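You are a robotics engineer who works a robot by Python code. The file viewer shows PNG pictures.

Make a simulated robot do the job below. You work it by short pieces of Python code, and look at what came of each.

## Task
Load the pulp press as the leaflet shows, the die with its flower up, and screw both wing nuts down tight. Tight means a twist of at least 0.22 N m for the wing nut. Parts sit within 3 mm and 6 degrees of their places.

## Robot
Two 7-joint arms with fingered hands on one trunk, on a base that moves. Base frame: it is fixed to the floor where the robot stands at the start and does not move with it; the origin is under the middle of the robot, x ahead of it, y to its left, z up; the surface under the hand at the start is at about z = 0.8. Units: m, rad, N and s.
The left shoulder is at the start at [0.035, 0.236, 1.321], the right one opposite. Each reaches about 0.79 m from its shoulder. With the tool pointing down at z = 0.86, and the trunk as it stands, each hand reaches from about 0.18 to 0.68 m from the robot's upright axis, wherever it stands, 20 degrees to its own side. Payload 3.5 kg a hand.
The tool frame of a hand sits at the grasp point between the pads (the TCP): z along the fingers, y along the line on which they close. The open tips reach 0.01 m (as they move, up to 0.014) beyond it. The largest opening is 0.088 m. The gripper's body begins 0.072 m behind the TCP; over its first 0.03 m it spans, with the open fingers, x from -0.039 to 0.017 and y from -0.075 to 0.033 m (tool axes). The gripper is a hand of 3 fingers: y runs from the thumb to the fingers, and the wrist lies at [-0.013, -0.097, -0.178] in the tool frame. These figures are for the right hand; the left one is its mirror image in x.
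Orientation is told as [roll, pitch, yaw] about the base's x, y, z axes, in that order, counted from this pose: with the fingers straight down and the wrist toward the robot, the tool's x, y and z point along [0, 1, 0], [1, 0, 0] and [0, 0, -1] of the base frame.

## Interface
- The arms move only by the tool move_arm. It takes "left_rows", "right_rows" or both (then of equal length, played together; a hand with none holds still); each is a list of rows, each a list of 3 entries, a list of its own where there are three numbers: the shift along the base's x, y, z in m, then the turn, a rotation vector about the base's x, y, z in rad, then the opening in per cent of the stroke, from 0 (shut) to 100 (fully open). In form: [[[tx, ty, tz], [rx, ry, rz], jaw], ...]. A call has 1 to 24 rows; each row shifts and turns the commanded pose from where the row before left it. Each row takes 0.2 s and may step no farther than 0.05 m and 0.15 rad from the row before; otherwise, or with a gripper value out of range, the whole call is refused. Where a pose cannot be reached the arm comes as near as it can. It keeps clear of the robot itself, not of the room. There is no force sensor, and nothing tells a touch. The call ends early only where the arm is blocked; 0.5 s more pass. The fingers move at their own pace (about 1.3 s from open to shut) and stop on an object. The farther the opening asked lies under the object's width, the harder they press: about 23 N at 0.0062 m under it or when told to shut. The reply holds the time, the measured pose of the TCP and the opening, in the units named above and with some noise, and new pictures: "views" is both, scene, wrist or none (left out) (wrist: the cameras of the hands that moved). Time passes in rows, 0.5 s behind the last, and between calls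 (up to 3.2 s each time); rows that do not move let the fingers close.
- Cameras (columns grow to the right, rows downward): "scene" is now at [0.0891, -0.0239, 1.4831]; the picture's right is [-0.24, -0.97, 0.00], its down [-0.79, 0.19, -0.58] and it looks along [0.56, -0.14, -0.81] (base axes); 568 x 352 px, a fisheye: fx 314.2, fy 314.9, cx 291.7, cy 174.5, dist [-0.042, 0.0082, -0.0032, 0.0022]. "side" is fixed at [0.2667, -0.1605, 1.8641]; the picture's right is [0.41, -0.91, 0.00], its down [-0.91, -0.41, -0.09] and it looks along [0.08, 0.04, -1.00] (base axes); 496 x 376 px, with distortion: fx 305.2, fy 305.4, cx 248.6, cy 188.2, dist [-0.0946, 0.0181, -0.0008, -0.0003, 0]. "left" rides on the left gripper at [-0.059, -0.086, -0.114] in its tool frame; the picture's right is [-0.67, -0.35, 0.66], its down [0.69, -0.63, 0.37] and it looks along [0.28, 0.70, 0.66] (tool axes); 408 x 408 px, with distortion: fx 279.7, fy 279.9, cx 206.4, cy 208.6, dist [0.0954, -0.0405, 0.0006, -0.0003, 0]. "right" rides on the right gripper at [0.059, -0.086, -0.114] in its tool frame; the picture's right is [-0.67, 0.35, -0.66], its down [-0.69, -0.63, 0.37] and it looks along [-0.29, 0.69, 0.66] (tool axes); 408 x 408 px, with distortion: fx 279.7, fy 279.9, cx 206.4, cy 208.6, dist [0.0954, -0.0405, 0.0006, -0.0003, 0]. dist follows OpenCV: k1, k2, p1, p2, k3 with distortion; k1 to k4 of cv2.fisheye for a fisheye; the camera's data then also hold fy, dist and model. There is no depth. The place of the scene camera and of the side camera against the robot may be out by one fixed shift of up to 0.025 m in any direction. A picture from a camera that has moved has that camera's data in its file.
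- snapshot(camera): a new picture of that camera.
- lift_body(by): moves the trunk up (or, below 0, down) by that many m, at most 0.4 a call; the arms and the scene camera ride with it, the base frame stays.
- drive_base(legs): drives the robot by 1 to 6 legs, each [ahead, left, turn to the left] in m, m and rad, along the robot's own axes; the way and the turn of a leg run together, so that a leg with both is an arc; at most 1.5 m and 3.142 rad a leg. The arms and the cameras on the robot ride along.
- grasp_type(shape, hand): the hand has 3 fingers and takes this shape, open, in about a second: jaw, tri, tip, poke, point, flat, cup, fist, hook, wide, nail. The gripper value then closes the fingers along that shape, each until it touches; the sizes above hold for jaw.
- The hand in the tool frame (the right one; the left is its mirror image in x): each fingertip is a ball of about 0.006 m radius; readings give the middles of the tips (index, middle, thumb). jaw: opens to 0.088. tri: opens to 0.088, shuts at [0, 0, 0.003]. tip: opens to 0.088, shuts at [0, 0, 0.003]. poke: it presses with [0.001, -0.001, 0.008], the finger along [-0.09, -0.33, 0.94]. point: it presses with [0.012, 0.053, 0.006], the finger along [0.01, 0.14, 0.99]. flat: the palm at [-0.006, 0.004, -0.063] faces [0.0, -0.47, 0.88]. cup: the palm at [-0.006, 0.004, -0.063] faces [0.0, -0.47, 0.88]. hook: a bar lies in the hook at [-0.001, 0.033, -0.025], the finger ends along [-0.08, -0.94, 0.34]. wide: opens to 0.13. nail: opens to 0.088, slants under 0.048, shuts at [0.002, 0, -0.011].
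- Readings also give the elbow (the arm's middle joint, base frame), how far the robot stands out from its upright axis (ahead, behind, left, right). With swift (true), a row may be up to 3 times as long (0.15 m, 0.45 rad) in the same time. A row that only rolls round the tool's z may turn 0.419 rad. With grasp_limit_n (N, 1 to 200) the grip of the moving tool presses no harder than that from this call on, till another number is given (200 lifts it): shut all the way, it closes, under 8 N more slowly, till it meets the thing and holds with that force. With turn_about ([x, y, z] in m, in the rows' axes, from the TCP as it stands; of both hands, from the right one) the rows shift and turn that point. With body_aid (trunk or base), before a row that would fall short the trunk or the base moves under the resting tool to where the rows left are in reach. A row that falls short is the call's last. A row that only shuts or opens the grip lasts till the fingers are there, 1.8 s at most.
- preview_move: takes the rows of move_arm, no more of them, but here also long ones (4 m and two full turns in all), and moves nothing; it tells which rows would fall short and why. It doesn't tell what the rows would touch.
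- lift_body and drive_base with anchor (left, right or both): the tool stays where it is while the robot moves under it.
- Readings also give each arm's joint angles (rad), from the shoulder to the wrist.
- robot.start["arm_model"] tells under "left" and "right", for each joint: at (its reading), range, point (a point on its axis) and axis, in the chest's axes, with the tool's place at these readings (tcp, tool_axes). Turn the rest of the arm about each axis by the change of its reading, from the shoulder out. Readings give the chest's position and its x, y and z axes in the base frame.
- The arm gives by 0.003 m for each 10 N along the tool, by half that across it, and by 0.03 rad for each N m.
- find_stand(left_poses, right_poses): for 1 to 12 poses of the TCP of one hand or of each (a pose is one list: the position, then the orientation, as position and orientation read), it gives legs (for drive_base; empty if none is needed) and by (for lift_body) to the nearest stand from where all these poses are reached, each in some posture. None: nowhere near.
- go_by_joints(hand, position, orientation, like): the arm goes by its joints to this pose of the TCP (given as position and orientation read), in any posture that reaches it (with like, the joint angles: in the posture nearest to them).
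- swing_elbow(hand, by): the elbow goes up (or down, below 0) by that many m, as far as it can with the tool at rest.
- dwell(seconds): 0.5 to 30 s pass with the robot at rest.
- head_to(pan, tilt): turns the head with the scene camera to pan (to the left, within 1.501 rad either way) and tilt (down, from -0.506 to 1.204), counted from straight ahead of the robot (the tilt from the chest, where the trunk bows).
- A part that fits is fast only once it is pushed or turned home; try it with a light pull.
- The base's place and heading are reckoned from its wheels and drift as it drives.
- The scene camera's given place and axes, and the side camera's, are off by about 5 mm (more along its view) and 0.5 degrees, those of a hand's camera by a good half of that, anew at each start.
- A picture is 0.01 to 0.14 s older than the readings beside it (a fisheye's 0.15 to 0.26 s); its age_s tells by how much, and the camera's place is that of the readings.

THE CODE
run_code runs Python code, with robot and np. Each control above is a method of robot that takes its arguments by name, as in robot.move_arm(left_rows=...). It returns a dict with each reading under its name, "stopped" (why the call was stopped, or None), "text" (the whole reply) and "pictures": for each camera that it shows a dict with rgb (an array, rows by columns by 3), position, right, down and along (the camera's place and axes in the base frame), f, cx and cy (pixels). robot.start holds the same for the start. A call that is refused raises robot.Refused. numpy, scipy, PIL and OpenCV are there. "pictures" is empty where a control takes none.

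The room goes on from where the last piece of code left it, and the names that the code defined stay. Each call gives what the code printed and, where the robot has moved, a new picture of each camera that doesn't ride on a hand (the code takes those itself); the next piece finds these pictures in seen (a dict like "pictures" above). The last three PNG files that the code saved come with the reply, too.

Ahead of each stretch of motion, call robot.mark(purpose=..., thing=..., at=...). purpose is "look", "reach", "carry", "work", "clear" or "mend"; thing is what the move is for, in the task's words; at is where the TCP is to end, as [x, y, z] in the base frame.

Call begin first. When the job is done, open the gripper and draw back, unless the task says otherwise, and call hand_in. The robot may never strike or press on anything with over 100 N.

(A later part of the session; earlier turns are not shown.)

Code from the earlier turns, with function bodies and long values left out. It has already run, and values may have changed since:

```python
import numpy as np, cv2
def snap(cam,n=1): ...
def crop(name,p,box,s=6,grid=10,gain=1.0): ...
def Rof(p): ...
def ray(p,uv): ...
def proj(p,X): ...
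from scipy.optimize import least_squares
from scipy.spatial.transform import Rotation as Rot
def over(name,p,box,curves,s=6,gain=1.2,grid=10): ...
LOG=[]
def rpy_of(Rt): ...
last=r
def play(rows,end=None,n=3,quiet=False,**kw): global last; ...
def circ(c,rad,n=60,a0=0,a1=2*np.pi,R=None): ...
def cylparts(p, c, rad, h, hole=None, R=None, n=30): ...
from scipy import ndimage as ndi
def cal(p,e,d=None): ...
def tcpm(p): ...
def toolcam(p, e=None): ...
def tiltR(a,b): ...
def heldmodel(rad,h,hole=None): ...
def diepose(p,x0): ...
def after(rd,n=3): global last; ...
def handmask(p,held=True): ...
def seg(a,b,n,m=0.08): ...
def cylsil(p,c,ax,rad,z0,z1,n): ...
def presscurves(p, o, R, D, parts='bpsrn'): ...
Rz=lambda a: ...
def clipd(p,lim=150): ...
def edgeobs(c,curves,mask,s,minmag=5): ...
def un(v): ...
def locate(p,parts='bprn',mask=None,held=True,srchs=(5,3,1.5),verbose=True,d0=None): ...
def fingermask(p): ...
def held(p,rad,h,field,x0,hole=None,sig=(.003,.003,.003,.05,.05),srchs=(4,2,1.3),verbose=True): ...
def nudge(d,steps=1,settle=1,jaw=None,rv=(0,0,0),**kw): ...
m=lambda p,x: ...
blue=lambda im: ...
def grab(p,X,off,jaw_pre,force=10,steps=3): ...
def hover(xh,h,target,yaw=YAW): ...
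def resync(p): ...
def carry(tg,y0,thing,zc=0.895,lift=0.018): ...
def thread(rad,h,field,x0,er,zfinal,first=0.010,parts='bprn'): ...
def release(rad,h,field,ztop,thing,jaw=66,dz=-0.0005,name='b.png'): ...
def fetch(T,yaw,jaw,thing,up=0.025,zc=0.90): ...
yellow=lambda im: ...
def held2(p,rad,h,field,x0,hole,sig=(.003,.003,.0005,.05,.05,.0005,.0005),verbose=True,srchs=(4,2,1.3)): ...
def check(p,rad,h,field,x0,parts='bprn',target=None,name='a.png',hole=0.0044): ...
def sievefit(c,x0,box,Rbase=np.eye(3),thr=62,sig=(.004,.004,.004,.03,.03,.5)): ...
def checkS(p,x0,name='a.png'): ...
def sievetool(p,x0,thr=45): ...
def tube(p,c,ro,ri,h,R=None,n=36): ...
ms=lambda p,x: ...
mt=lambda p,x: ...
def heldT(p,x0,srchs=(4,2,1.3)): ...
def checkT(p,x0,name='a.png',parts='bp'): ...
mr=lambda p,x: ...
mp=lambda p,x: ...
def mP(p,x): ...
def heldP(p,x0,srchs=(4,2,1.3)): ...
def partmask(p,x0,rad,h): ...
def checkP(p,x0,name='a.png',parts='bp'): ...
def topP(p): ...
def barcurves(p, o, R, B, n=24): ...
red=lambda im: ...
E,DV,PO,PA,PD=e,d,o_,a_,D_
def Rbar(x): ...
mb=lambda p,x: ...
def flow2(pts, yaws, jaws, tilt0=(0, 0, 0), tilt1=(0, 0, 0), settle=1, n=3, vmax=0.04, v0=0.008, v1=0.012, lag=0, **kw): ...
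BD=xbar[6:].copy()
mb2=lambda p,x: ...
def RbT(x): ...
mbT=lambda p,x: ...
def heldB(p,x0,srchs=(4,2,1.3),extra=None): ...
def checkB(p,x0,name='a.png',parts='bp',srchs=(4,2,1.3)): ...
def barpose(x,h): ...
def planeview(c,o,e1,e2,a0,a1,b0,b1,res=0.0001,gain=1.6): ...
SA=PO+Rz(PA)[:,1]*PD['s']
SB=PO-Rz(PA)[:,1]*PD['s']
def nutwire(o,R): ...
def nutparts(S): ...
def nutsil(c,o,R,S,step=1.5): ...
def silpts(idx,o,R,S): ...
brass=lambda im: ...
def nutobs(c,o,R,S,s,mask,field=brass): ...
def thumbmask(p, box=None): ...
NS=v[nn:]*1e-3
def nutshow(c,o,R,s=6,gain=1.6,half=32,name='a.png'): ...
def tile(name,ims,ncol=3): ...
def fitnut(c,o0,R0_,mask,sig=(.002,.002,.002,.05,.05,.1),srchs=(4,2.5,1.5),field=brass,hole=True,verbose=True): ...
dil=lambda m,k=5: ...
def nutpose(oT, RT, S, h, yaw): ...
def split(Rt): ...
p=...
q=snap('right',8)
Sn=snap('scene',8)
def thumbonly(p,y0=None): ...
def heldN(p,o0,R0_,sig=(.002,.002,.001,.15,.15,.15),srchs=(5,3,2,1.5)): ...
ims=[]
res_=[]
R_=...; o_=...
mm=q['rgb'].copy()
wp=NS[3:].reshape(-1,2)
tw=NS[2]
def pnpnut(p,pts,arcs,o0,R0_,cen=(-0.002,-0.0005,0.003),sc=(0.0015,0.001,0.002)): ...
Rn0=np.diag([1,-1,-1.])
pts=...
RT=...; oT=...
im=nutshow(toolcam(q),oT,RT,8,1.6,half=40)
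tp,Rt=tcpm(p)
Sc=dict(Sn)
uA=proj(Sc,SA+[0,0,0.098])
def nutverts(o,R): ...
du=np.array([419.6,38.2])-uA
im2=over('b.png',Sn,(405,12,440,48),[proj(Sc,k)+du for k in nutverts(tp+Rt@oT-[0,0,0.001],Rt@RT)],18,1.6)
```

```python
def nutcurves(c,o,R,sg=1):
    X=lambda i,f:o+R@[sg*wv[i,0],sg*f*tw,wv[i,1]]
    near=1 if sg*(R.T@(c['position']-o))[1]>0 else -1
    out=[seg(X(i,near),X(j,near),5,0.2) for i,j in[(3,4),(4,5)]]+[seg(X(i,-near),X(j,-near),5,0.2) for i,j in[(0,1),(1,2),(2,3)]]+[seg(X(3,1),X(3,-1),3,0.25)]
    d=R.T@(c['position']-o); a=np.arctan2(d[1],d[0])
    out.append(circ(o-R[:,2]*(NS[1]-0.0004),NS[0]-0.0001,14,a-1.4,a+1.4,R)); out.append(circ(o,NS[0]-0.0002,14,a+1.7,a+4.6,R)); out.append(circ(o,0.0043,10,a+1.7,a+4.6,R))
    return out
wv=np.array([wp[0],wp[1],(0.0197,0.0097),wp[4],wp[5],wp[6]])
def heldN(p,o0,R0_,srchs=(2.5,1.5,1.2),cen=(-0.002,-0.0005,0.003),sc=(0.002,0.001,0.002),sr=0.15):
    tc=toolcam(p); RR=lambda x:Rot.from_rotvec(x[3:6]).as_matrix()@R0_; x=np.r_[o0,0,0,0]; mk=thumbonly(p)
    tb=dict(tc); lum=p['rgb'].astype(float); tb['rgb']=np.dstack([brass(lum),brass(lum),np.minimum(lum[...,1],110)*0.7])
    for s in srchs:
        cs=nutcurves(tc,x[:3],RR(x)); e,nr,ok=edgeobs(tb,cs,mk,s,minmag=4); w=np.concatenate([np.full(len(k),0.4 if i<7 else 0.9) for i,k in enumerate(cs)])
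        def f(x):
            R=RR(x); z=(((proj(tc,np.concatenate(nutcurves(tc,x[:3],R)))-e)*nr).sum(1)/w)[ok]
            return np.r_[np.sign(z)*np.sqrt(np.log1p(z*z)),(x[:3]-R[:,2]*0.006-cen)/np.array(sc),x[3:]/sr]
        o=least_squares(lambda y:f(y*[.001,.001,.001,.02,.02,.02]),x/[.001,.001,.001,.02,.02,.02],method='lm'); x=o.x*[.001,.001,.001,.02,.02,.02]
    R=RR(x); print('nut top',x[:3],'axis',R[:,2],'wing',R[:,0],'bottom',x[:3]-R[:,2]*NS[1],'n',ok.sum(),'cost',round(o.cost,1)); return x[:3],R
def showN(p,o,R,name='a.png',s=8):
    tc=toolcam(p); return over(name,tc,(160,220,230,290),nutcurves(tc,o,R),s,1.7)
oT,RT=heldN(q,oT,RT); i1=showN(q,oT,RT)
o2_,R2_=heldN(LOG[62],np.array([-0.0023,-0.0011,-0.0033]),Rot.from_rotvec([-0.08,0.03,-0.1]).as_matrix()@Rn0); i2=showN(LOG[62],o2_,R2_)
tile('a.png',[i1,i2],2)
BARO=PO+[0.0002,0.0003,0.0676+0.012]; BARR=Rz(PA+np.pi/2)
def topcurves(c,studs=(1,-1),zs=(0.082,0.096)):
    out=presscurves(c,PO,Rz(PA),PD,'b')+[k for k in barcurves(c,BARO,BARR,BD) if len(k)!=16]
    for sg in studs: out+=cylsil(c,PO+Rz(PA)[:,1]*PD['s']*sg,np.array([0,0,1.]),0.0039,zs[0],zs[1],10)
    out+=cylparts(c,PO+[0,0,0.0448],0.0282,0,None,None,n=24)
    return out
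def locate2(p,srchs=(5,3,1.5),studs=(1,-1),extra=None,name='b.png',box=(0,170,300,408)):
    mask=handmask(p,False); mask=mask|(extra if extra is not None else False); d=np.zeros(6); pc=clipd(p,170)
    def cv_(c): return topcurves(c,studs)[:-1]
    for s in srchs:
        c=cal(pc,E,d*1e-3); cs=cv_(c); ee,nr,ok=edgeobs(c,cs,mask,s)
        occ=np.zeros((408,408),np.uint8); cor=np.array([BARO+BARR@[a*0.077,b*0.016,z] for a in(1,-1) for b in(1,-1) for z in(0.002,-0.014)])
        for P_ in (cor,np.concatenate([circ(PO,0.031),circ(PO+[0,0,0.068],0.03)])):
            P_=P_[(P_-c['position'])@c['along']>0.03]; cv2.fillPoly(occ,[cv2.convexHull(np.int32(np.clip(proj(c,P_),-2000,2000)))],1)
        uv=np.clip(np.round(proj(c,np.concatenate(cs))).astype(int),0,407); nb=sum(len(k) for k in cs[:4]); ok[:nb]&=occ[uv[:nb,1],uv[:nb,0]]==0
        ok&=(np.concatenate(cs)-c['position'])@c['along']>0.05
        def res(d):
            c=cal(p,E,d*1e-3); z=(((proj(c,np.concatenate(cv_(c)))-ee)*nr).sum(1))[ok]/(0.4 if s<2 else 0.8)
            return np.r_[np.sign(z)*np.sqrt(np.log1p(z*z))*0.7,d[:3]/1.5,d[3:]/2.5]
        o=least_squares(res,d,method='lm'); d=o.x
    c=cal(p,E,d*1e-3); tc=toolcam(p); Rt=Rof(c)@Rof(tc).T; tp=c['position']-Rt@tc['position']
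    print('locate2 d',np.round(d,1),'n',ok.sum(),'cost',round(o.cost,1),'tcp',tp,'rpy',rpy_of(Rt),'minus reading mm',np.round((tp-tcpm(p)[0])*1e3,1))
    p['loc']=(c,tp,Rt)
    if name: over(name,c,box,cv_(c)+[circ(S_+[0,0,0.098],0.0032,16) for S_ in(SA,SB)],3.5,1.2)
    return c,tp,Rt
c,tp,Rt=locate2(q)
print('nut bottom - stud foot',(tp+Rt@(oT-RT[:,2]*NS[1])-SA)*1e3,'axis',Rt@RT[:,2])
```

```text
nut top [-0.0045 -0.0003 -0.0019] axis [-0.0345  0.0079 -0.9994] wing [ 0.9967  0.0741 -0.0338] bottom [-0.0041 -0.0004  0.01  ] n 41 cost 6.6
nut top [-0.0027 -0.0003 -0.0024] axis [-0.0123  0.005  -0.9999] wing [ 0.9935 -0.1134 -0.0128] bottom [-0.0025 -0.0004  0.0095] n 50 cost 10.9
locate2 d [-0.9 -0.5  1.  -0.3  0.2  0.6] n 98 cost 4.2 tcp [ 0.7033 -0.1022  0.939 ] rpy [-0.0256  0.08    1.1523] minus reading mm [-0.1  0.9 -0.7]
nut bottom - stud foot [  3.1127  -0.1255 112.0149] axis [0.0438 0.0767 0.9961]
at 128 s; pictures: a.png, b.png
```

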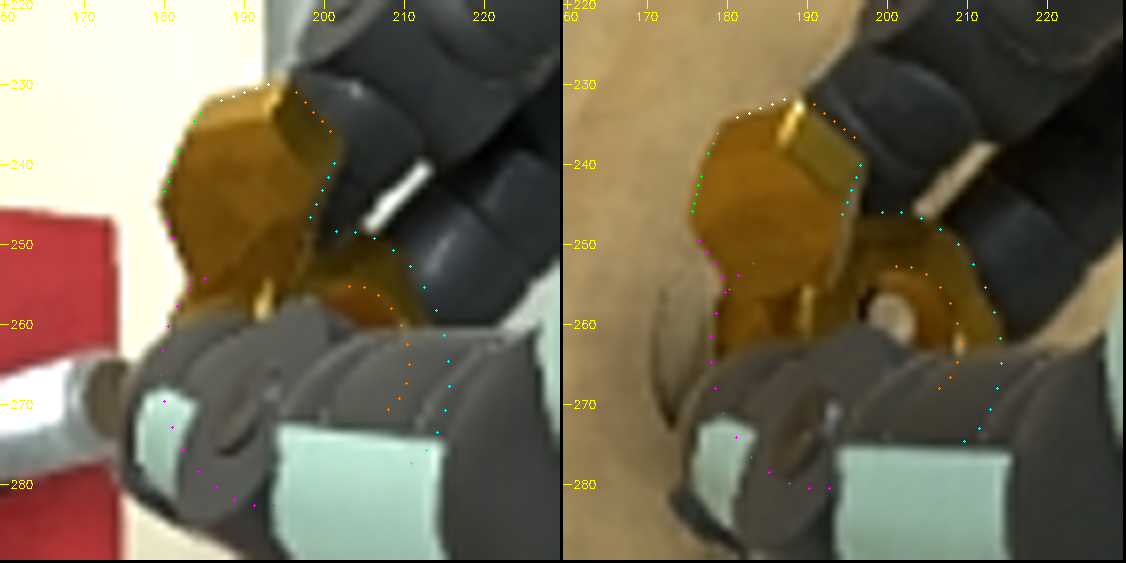

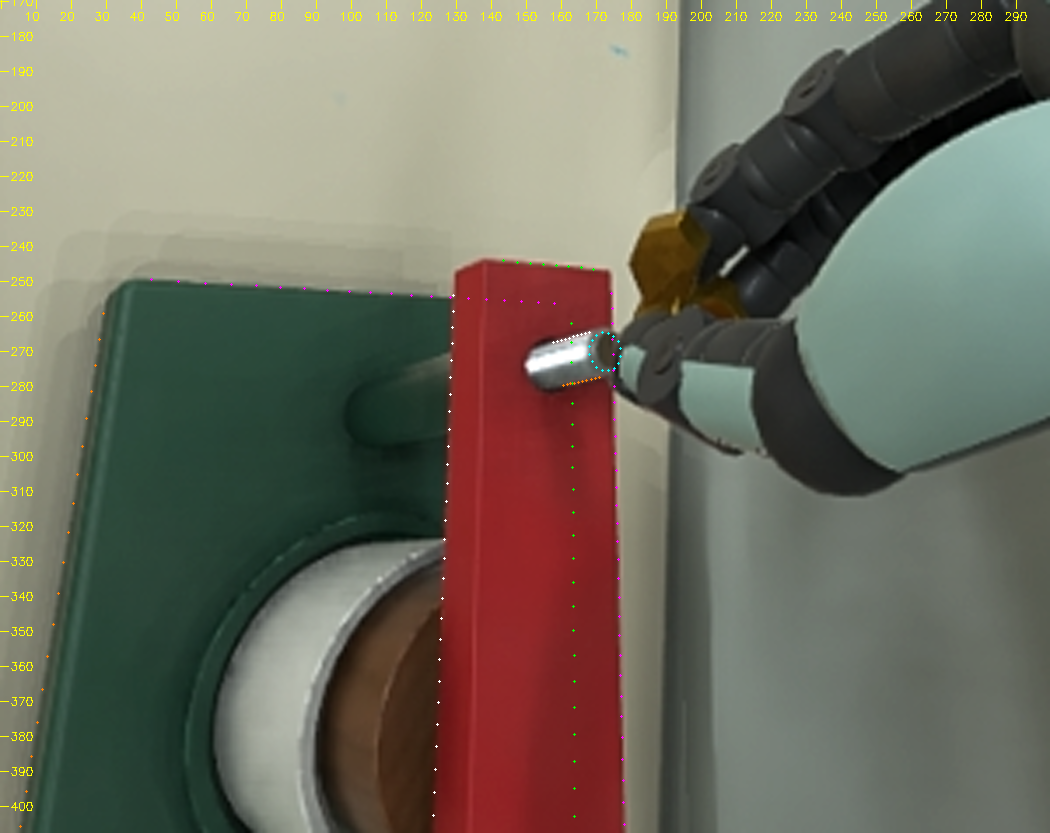

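```python
import inspect
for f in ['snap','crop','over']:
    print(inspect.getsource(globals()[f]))
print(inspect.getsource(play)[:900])
pr=snap('right',6); ps=snap('scene',4); pd=snap('side',4)
from PIL import Image
Image.fromarray(np.uint8(np.clip(pr['rgb'],0,255))).resize((1020,1020),Image.LANCZOS).save('a.png')
u=proj(ps,PO+[0,0,0.06]); crop('b.png',ps,(int(u[0]-70),int(u[1]-60),int(u[0]+70),int(u[1]+70)),7)
u=proj(pd,PO+[0,0,0.06]); crop('c.png',pd,(int(u[0]-70),max(0,int(u[1]-60)),int(u[0]+90),int(u[1]+110)),6)
print(NS,wv)
```

```text
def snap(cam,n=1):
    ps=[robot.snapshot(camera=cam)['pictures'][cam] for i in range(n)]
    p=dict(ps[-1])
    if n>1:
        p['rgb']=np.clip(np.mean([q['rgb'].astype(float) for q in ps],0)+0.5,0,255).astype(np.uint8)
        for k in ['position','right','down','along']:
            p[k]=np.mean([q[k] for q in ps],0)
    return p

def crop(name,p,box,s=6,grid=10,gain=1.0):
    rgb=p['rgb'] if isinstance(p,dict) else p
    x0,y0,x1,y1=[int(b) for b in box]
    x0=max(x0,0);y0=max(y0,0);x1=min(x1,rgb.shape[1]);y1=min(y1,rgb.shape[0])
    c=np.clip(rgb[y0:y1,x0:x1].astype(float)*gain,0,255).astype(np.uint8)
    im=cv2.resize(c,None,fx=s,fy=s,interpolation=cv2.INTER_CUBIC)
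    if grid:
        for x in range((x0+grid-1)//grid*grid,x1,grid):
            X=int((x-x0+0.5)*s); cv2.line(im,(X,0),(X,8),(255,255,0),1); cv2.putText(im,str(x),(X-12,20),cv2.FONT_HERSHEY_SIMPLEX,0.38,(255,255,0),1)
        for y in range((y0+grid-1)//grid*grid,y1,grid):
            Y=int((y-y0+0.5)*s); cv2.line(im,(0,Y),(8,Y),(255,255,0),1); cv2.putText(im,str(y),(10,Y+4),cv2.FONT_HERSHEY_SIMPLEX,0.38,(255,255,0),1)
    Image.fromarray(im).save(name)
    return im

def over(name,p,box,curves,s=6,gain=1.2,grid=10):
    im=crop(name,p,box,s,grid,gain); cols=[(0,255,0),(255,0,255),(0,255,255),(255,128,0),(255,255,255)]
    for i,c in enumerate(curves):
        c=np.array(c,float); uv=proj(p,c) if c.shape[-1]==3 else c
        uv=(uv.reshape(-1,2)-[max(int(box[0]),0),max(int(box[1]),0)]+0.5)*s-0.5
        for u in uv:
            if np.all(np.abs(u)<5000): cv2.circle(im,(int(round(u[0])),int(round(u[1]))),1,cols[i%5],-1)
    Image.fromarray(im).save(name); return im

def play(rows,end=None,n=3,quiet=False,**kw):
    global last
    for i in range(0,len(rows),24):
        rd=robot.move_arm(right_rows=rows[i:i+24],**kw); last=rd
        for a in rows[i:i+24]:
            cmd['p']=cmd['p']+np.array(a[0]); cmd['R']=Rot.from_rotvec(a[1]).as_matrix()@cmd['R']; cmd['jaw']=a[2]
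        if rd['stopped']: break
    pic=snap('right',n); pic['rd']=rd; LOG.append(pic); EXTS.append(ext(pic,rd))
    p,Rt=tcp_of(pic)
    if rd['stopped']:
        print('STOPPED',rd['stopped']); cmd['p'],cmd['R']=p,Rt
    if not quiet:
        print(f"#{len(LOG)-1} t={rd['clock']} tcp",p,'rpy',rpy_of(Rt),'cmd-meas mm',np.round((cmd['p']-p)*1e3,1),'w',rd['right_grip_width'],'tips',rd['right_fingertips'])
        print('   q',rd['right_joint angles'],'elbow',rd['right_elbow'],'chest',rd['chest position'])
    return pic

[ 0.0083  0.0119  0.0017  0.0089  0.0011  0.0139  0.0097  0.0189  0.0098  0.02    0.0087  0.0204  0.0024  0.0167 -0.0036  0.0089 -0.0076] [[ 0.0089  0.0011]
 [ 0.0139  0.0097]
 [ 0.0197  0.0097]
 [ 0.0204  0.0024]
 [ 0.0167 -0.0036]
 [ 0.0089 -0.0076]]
at 128 s; pictures: a.png, b.png, c.png
```

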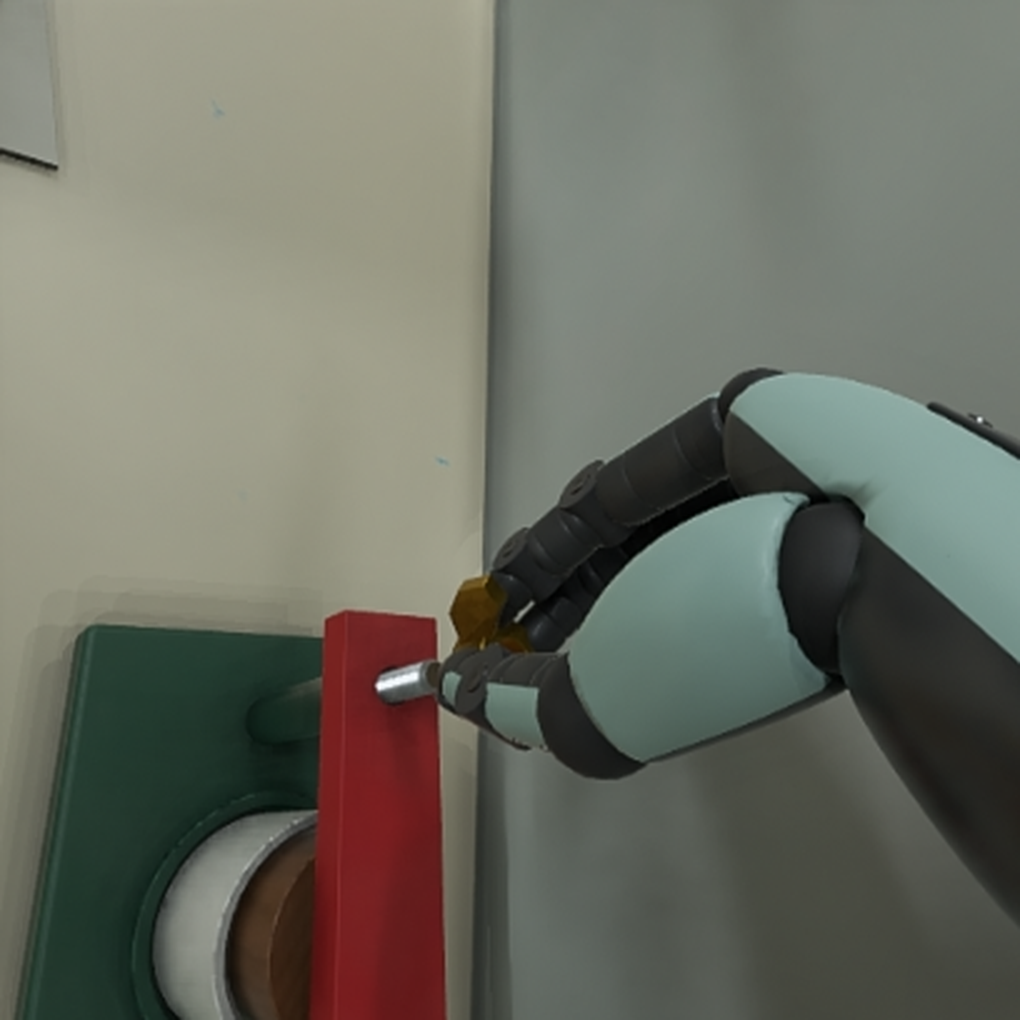

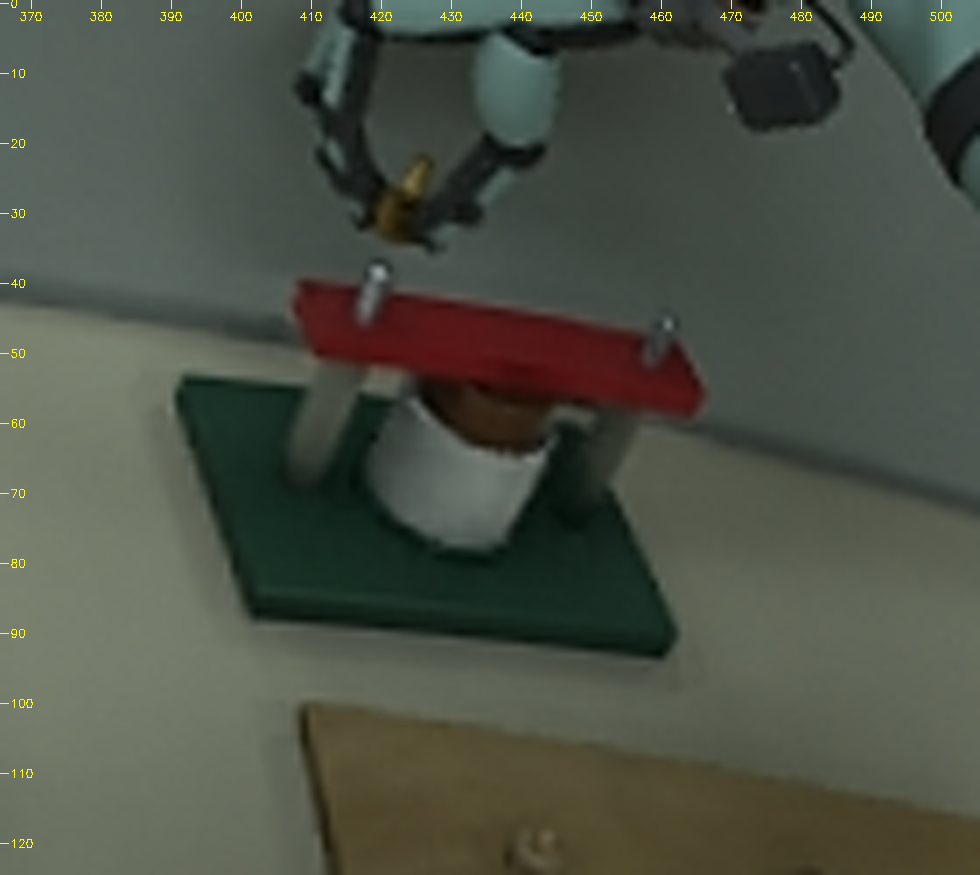

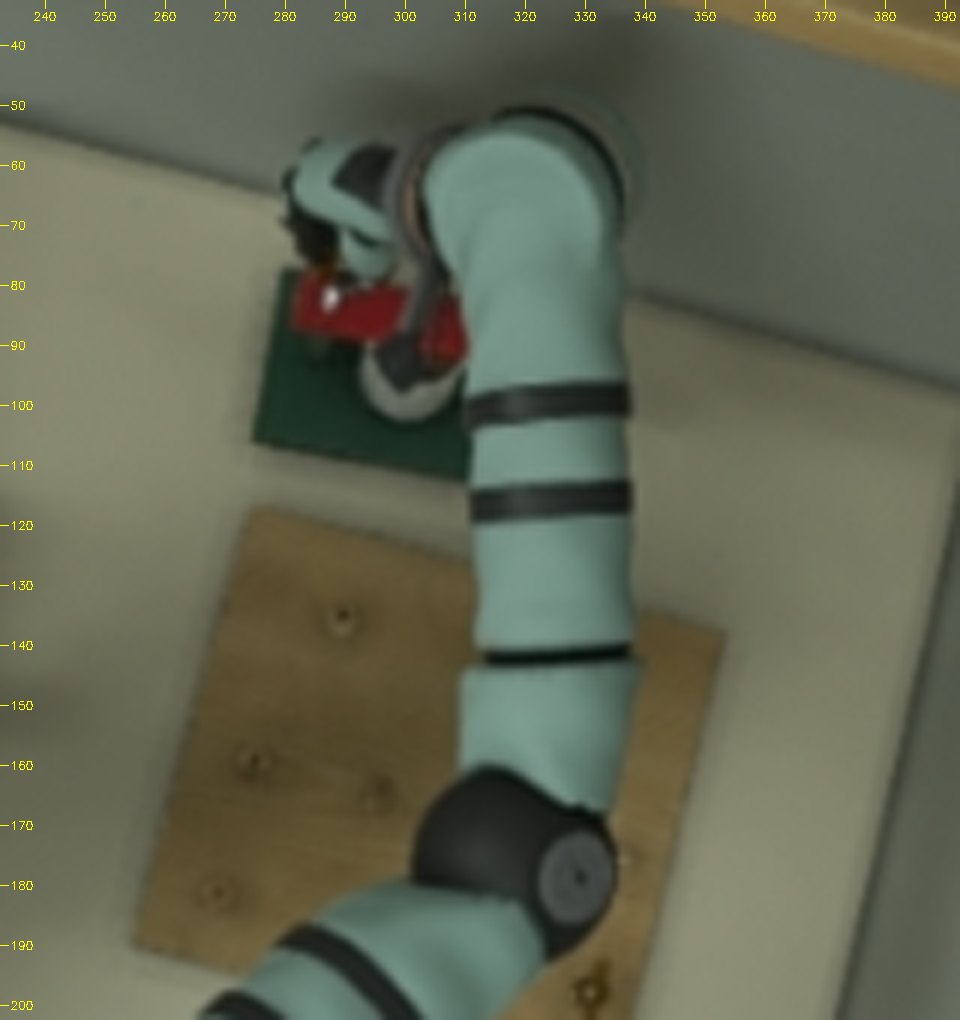

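```python
pr=snap('right',10); pr['rd']=last
for k in ['rd']: pass
c,tp,Rt=locate2(pr)
print(oT,RT)
for ax in [(-0.035,0.01),(-0.085,0.03),(0,0)]:
    z=np.array([ax[0],ax[1],-1.]); z/=np.linalg.norm(z); x=RT[:,0]-z*(z@RT[:,0]); x/=np.linalg.norm(x); R0_=np.c_[x,np.cross(z,x),z]
    o_,R_=heldN(pr,oT,R0_)
o_,R_=heldN(pr,oT,RT)
showN(pr,o_,R_,'a.png',12)
crop('c.png',pr,(150,215,235,300),12,10,1.9)
print('world axis',Rt@R_[:,2],'bottom-SA',(tp+Rt@(o_-R_[:,2]*NS[1])-SA)*1e3)
```

```text
locate2 d [-0.9 -0.5  1.  -0.3  0.2  0.6] n 98 cost 4.0 tcp [ 0.7033 -0.1022  0.939 ] rpy [-0.0257  0.0801  1.1523] minus reading mm [-0.1  0.9 -0.7]
[-0.0045 -0.0003 -0.0019] [[ 0.9967  0.0737 -0.0345]
 [ 0.0741 -0.9972  0.0079]
 [-0.0338 -0.0105 -0.9994]]
nut top [-0.0046 -0.0005 -0.0018] axis [-0.0323 -0.0067 -0.9995] wing [ 0.9948  0.0965 -0.0328] bottom [-0.0042 -0.0004  0.0101] n 41 cost 7.0
nut top [-0.0046 -0.0005 -0.0018] axis [-0.0327 -0.0064 -0.9994] wing [ 0.9948  0.0959 -0.0332] bottom [-0.0042 -0.0004  0.0101] n 41 cost 7.1
nut top [-0.0046 -0.0006 -0.0018] axis [-0.0328 -0.0107 -0.9994] wing [ 0.9941  0.1027 -0.0338] bottom [-0.0042 -0.0005  0.0101] n 39 cost 6.3
nut top [-0.0046 -0.0005 -0.0018] axis [-0.0323 -0.0069 -0.9995] wing [ 0.9948  0.0965 -0.0329] bottom [-0.0042 -0.0004  0.0101] n 41 cost 7.0
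world axis [0.0358 0.0641 0.9973] bottom-SA [  3.1387  -0.1811 111.8976]
at 128 s; pictures: b.png, a.png, c.png
```

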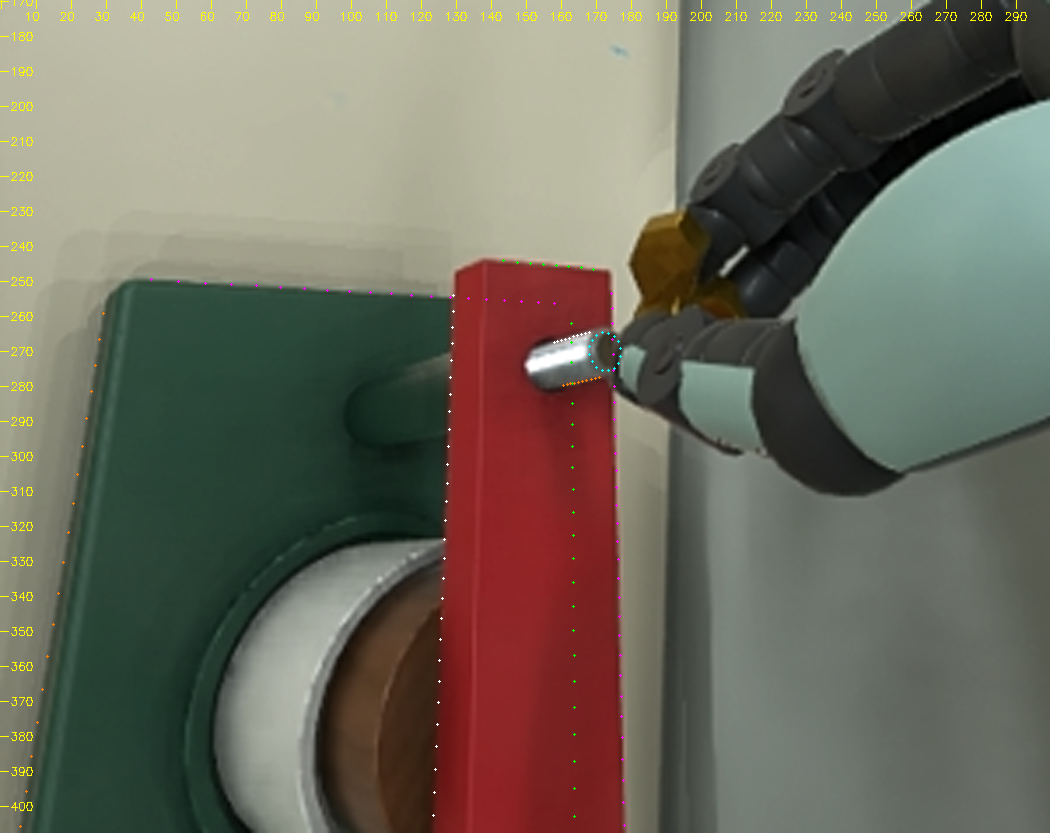

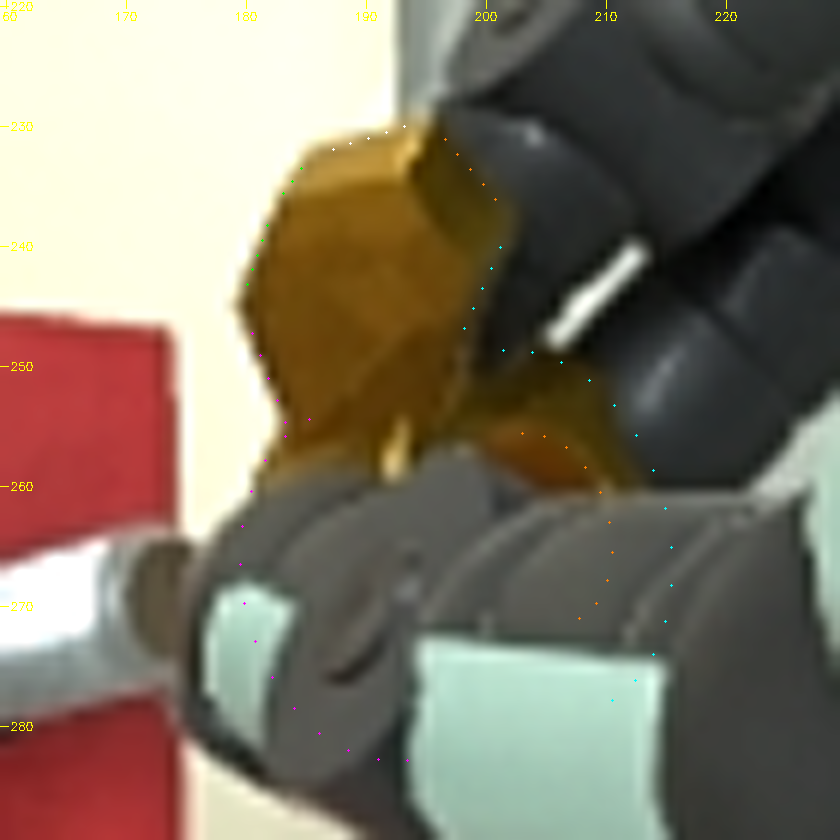

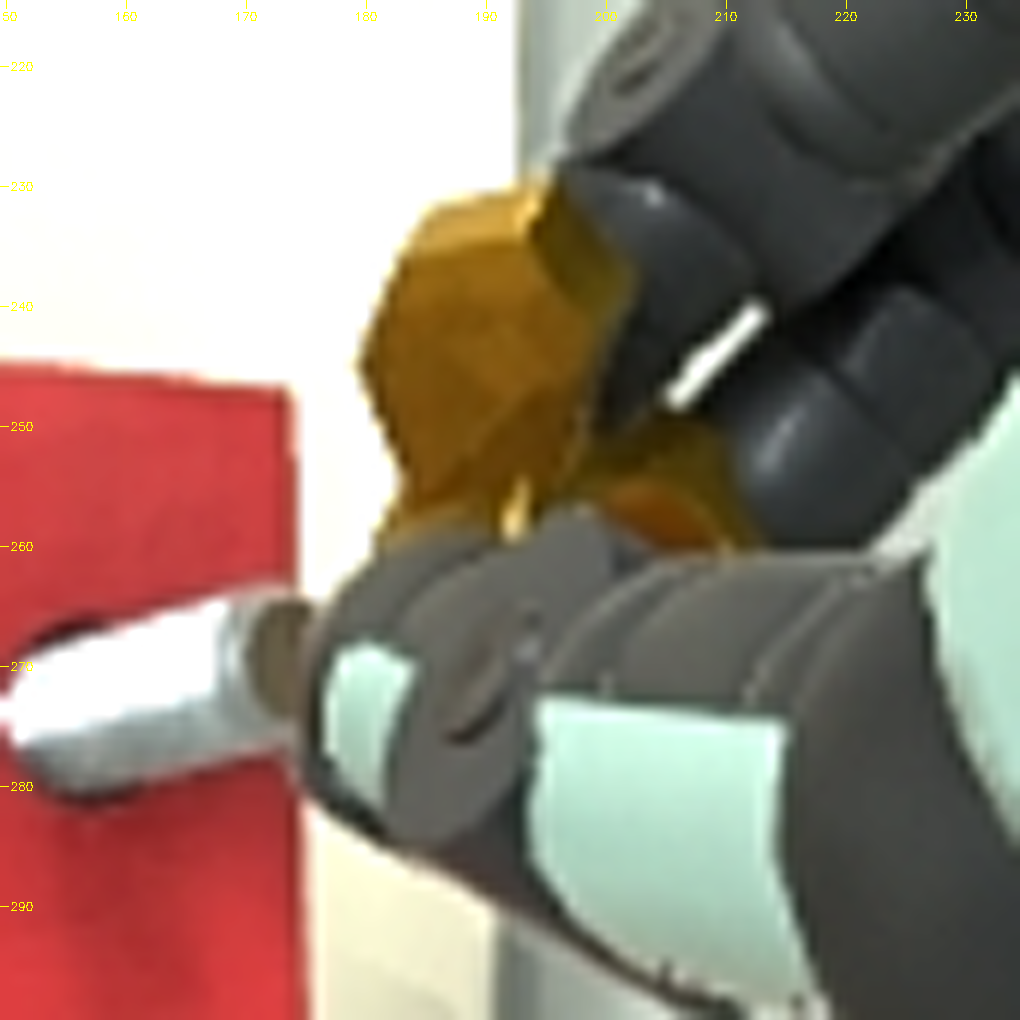

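```python
oT=np.array([-0.0045,-0.0004,-0.0018]); z=np.array([-0.042,0.0,-1.]); z/=np.linalg.norm(z); x=R_[:,0]-z*(z@R_[:,0]); x/=np.linalg.norm(x); RT=np.c_[x,np.cross(z,x),z]
P1,R1=nutpose(oT,RT,SA,0.1015,1.15)
d=P1-tp; rv=Rot.from_matrix(R1@Rt.T).as_rotvec(); print(P1,rpy_of(R1),d,rv)
robot.mark(purpose='carry',thing='wing nut',at=[float(v) for v in P1])
p=nudge(d+[0.0005,0,0],steps=2,settle=1,rv=rv,n=6)
c,tp,Rt=locate2(p)
o_,R_=heldN(p,oT,RT); showN(p,o_,R_,'a.png',12)
print('world axis',Rt@R_[:,2],'bottom-SA',(tp+Rt@(o_-R_[:,2]*NS[1])-SA)*1e3)
```

```text
[ 0.6998 -0.1028  0.9286] [-0.042  0.     1.15 ] [-0.0035 -0.0006 -0.0104] [ 0.0665 -0.0475 -0.0016]
#65 t=129.1 tcp [ 0.6986 -0.1041  0.9291] rpy [-0.0454  0.0003  1.1428] cmd-meas mm [ 0.4  0.1 -0.8] w 0.0111 tips [[0.0051, 0.0085, 0.0028], [-0.0102, 0.0118, 0.003], [-0.0003, -0.0117, 0.0024]]
   q [0.834, 1.112, -0.255, 1.253, 1.934, -1.539, -0.213] elbow [0.4012, -0.3034, 1.0471] chest [0.0062, 0.0396, 1.1282]
locate2 d [ 0.1 -0.3  1.6  0.7  0.4  2.1] n 80 cost 4.1 tcp [ 0.6995 -0.1029  0.9282] rpy [-0.0439 -0.0011  1.1417] minus reading mm [ 0.9  1.4 -0.7]
nut top [-0.0046 -0.0004 -0.0013] axis [-0.0023  0.0149 -0.9999] wing [ 0.9989  0.0463 -0.0016] bottom [-0.0046 -0.0006  0.0106] n 45 cost 10.0
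world axis [-0.0321  0.0298  0.999 ] bottom-SA [  0.1107  -0.4859 100.655 ]
at 129 s; pictures: scene, side, b.png, a.png
```

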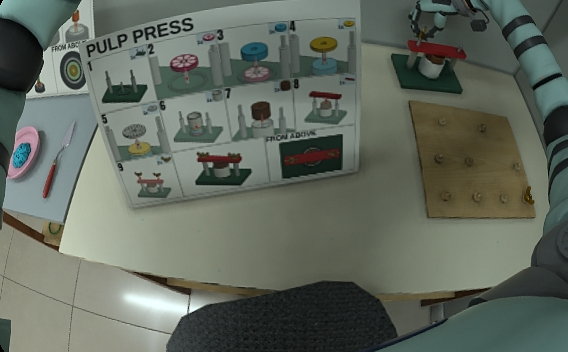

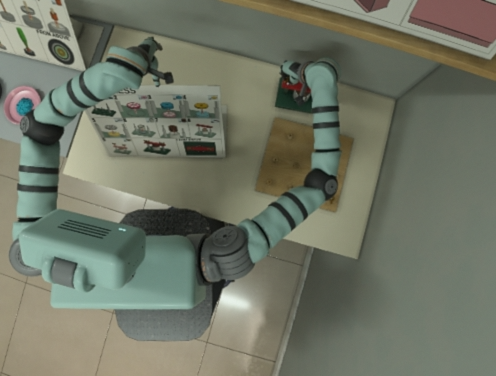

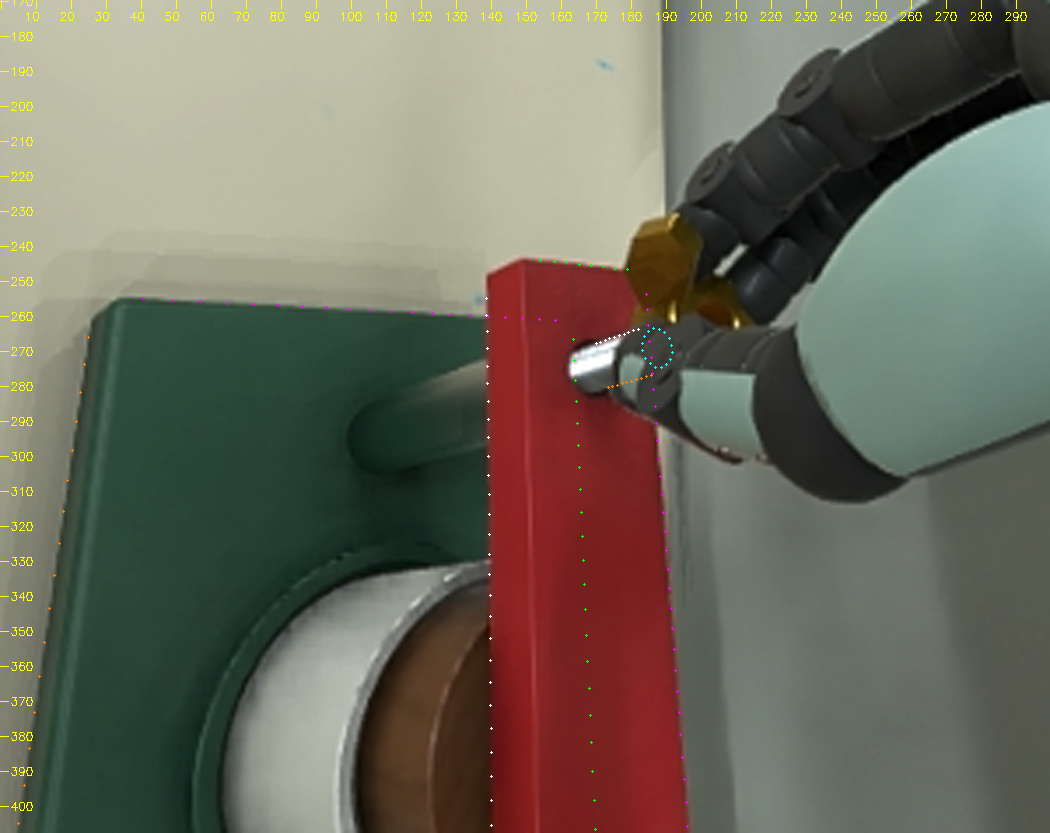

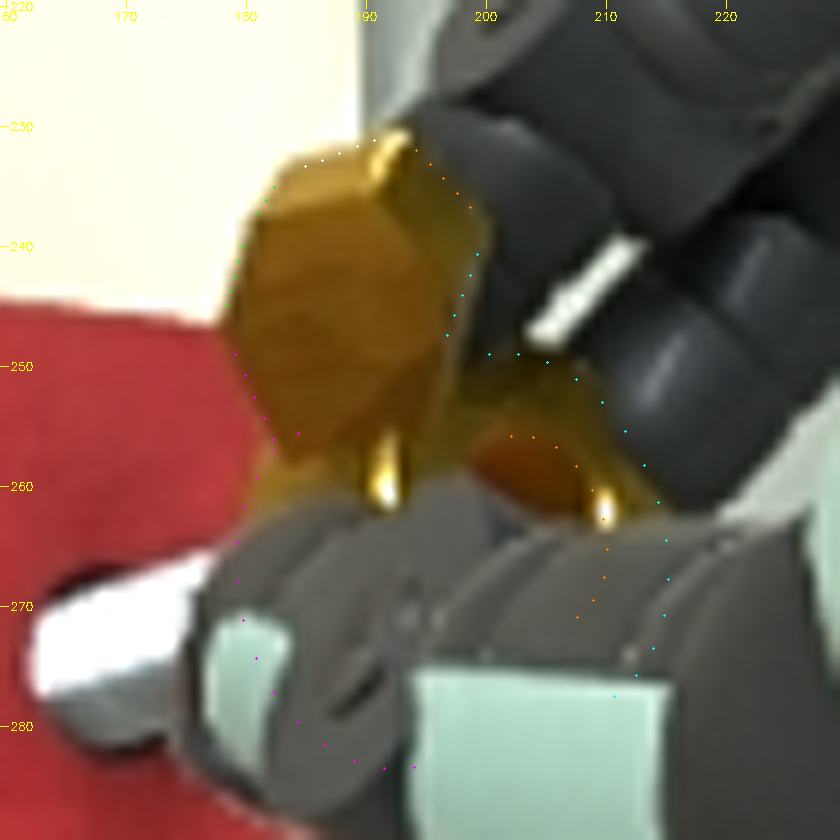

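```python
oT,RT=o_,R_
P1,R1=nutpose(oT,RT,SA,0.0945,1.15)
d=P1-tp; rv=Rot.from_matrix(R1@Rt.T).as_rotvec()*0.6; rv[2]=0
bT=oT-RT[:,2]*NS[1]
d=(SA+[0,0,0.0945])-(tp+Rot.from_rotvec(rv).as_matrix()@Rt@bT); print(d,rv)
robot.mark(purpose='carry',thing='wing nut',at=[float(v) for v in tp+d])
p=nudge(d+[0.0003,0,0],steps=3,settle=1,rv=rv,n=6)
c,tp,Rt=locate2(p)
o_,R_=heldN(p,oT,RT); showN(p,o_,R_,'a.png',12)
print('world axis',Rt@R_[:,2],'bottom-SA',(tp+Rt@(o_-R_[:,2]*NS[1])-SA)*1e3)
ps=snap('scene',6); u=proj(ps,SA+[0,0,0.1]); crop('c.png',ps,(int(u[0]-30),int(u[1]-30),int(u[0]+30),int(u[1]+30)),14,10,1.6);
```

```text
[ 0.0001  0.0003 -0.006 ] [0.0178 0.0193 0.    ]
#66 t=129.9 tcp [ 0.6991 -0.104   0.9204] rpy [-0.0232 -0.0105  1.1437] cmd-meas mm [0.3 0.3 1.9] w 0.0112 tips [[0.0051, 0.0085, 0.0028], [-0.0102, 0.0118, 0.003], [-0.0003, -0.0117, 0.0024]]
   q [0.833, 1.098, -0.25, 1.22, 1.948, -1.538, -0.239] elbow [0.4009, -0.2994, 1.0452] chest [0.0059, 0.0394, 1.1282]
locate2 d [ 1.4 -0.   0.5 -0.2  0.8  1.7] n 76 cost 3.7 tcp [ 0.7005 -0.1037  0.9211] rpy [-0.0225 -0.0114  1.1421] minus reading mm [0.9 0.2 0.2]
nut top [-0.0042 -0.0001 -0.0012] axis [-0.0728 -0.005  -0.9973] wing [ 0.9972  0.0144 -0.0729] bottom [-0.0033 -0.      0.0107] n 44 cost 9.3
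world axis [ 0.039  -0.0358  0.9986] bottom-SA [ 0.0665 -0.0784 93.2849]
at 130 s; pictures: scene, side, b.png, a.png, c.png
```

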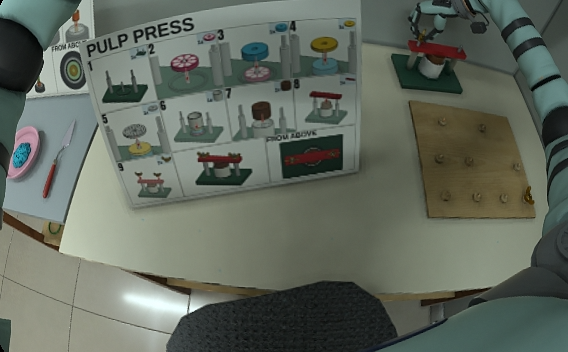

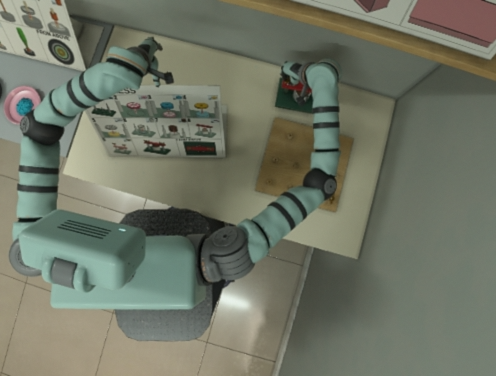

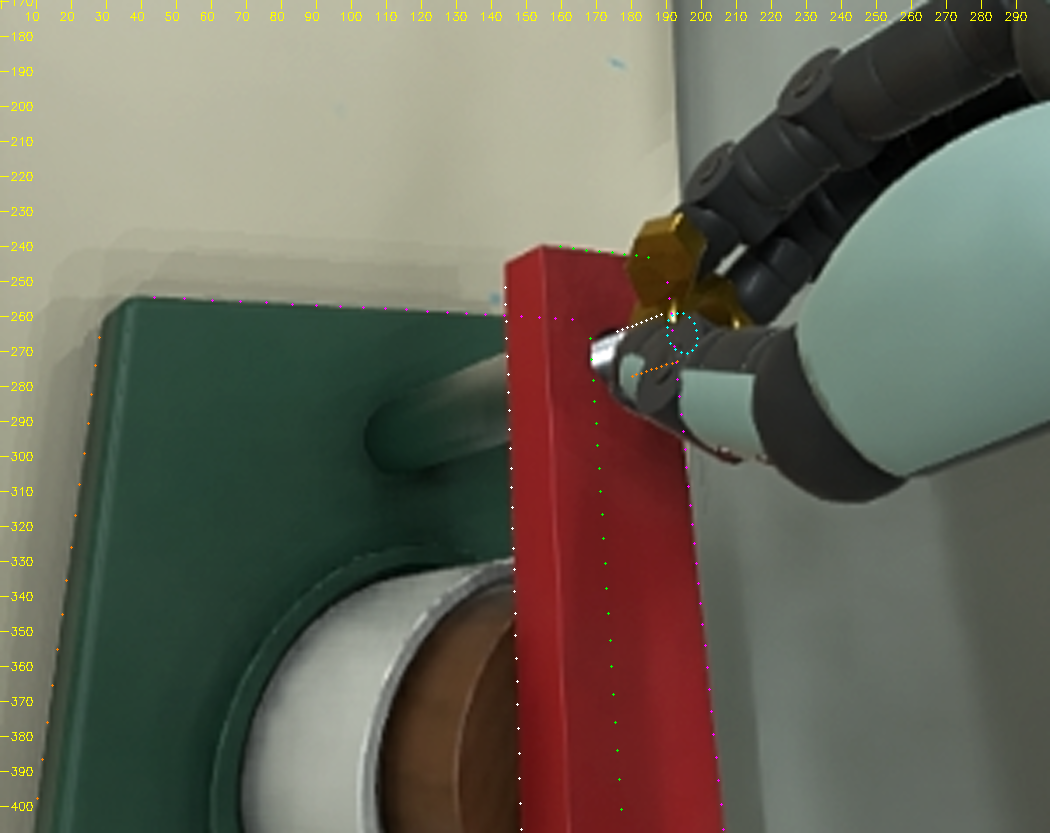

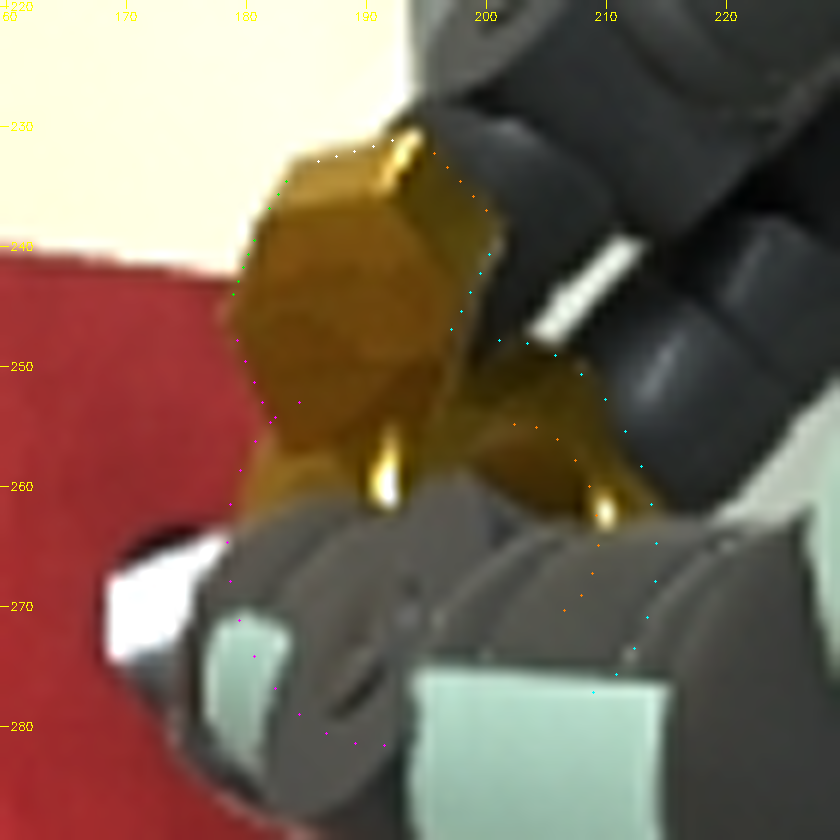

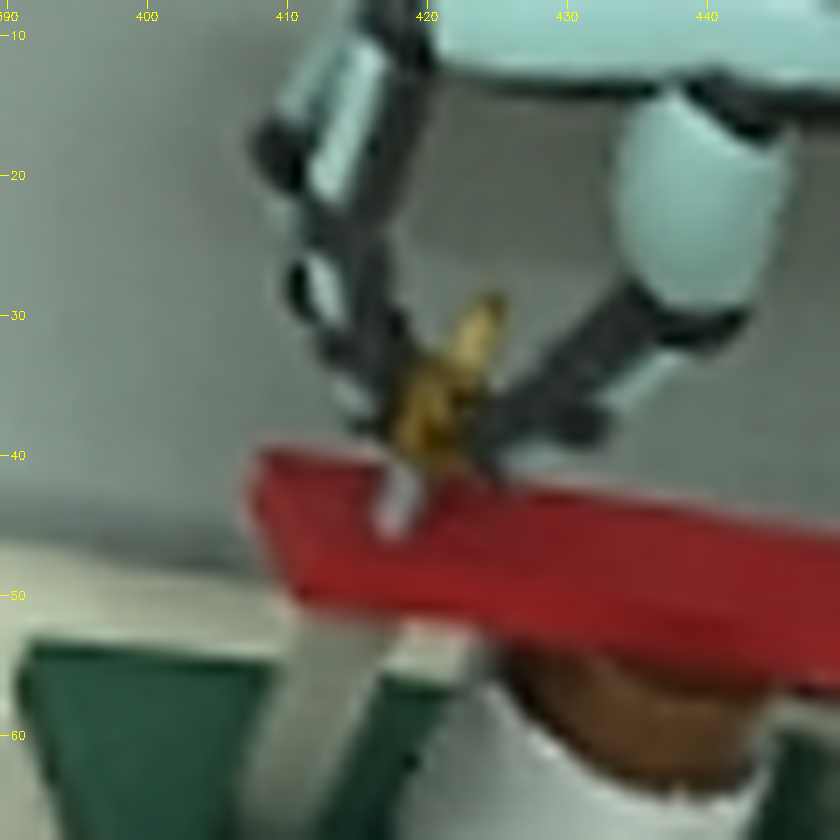

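```python
oT,RT=o_,R_
robot.mark(purpose='carry',thing='wing nut',at=[float(v) for v in tp+[0,0,-0.004]])
p=nudge([0.0002,0,-0.0045],steps=2,settle=1,n=6)
c,tp,Rt=locate2(p)
o_,R_=heldN(p,oT,RT); showN(p,o_,R_,'a.png',12)
print('world axis',Rt@R_[:,2],'bottom-SA',(tp+Rt@(o_-R_[:,2]*NS[1])-SA)*1e3)
ps=snap('scene',6); u=proj(ps,SA+[0,0,0.1]); crop('c.png',ps,(int(u[0]-30),int(u[1]-30),int(u[0]+30),int(u[1]+30)),14,10,1.6);
```

```text
#67 t=130.7 tcp [ 0.7001 -0.1057  0.9161] rpy [-0.0251 -0.0107  1.1429] cmd-meas mm [-0.5  2.   1.7] w 0.0112 tips [[0.0051, 0.0085, 0.0028], [-0.0102, 0.0118, 0.003], [-0.0003, -0.0117, 0.0024]]
   q [0.824, 1.093, -0.248, 1.22, 1.943, -1.529, -0.248] elbow [0.3996, -0.2979, 1.0432] chest [0.0051, 0.0388, 1.129]
locate2 d [ 0.5 -1.6  0.5  0.8 -0.3  1.8] n 75 cost 4.0 tcp [ 0.7    -0.104   0.9166] rpy [-0.0234 -0.0115  1.1424] minus reading mm [-0.   0.9  0.1]
nut top [-0.0039 -0.0005 -0.0018] axis [-0.0358 -0.0039 -0.9994] wing [ 0.999   0.0273 -0.0359] bottom [-0.0035 -0.0005  0.0101] n 39 cost 10.6
world axis [ 0.0049 -0.0191  0.9998] bottom-SA [-0.4304 -0.8651 89.4292]
at 131 s; pictures: scene, side, b.png, a.png, c.png
```

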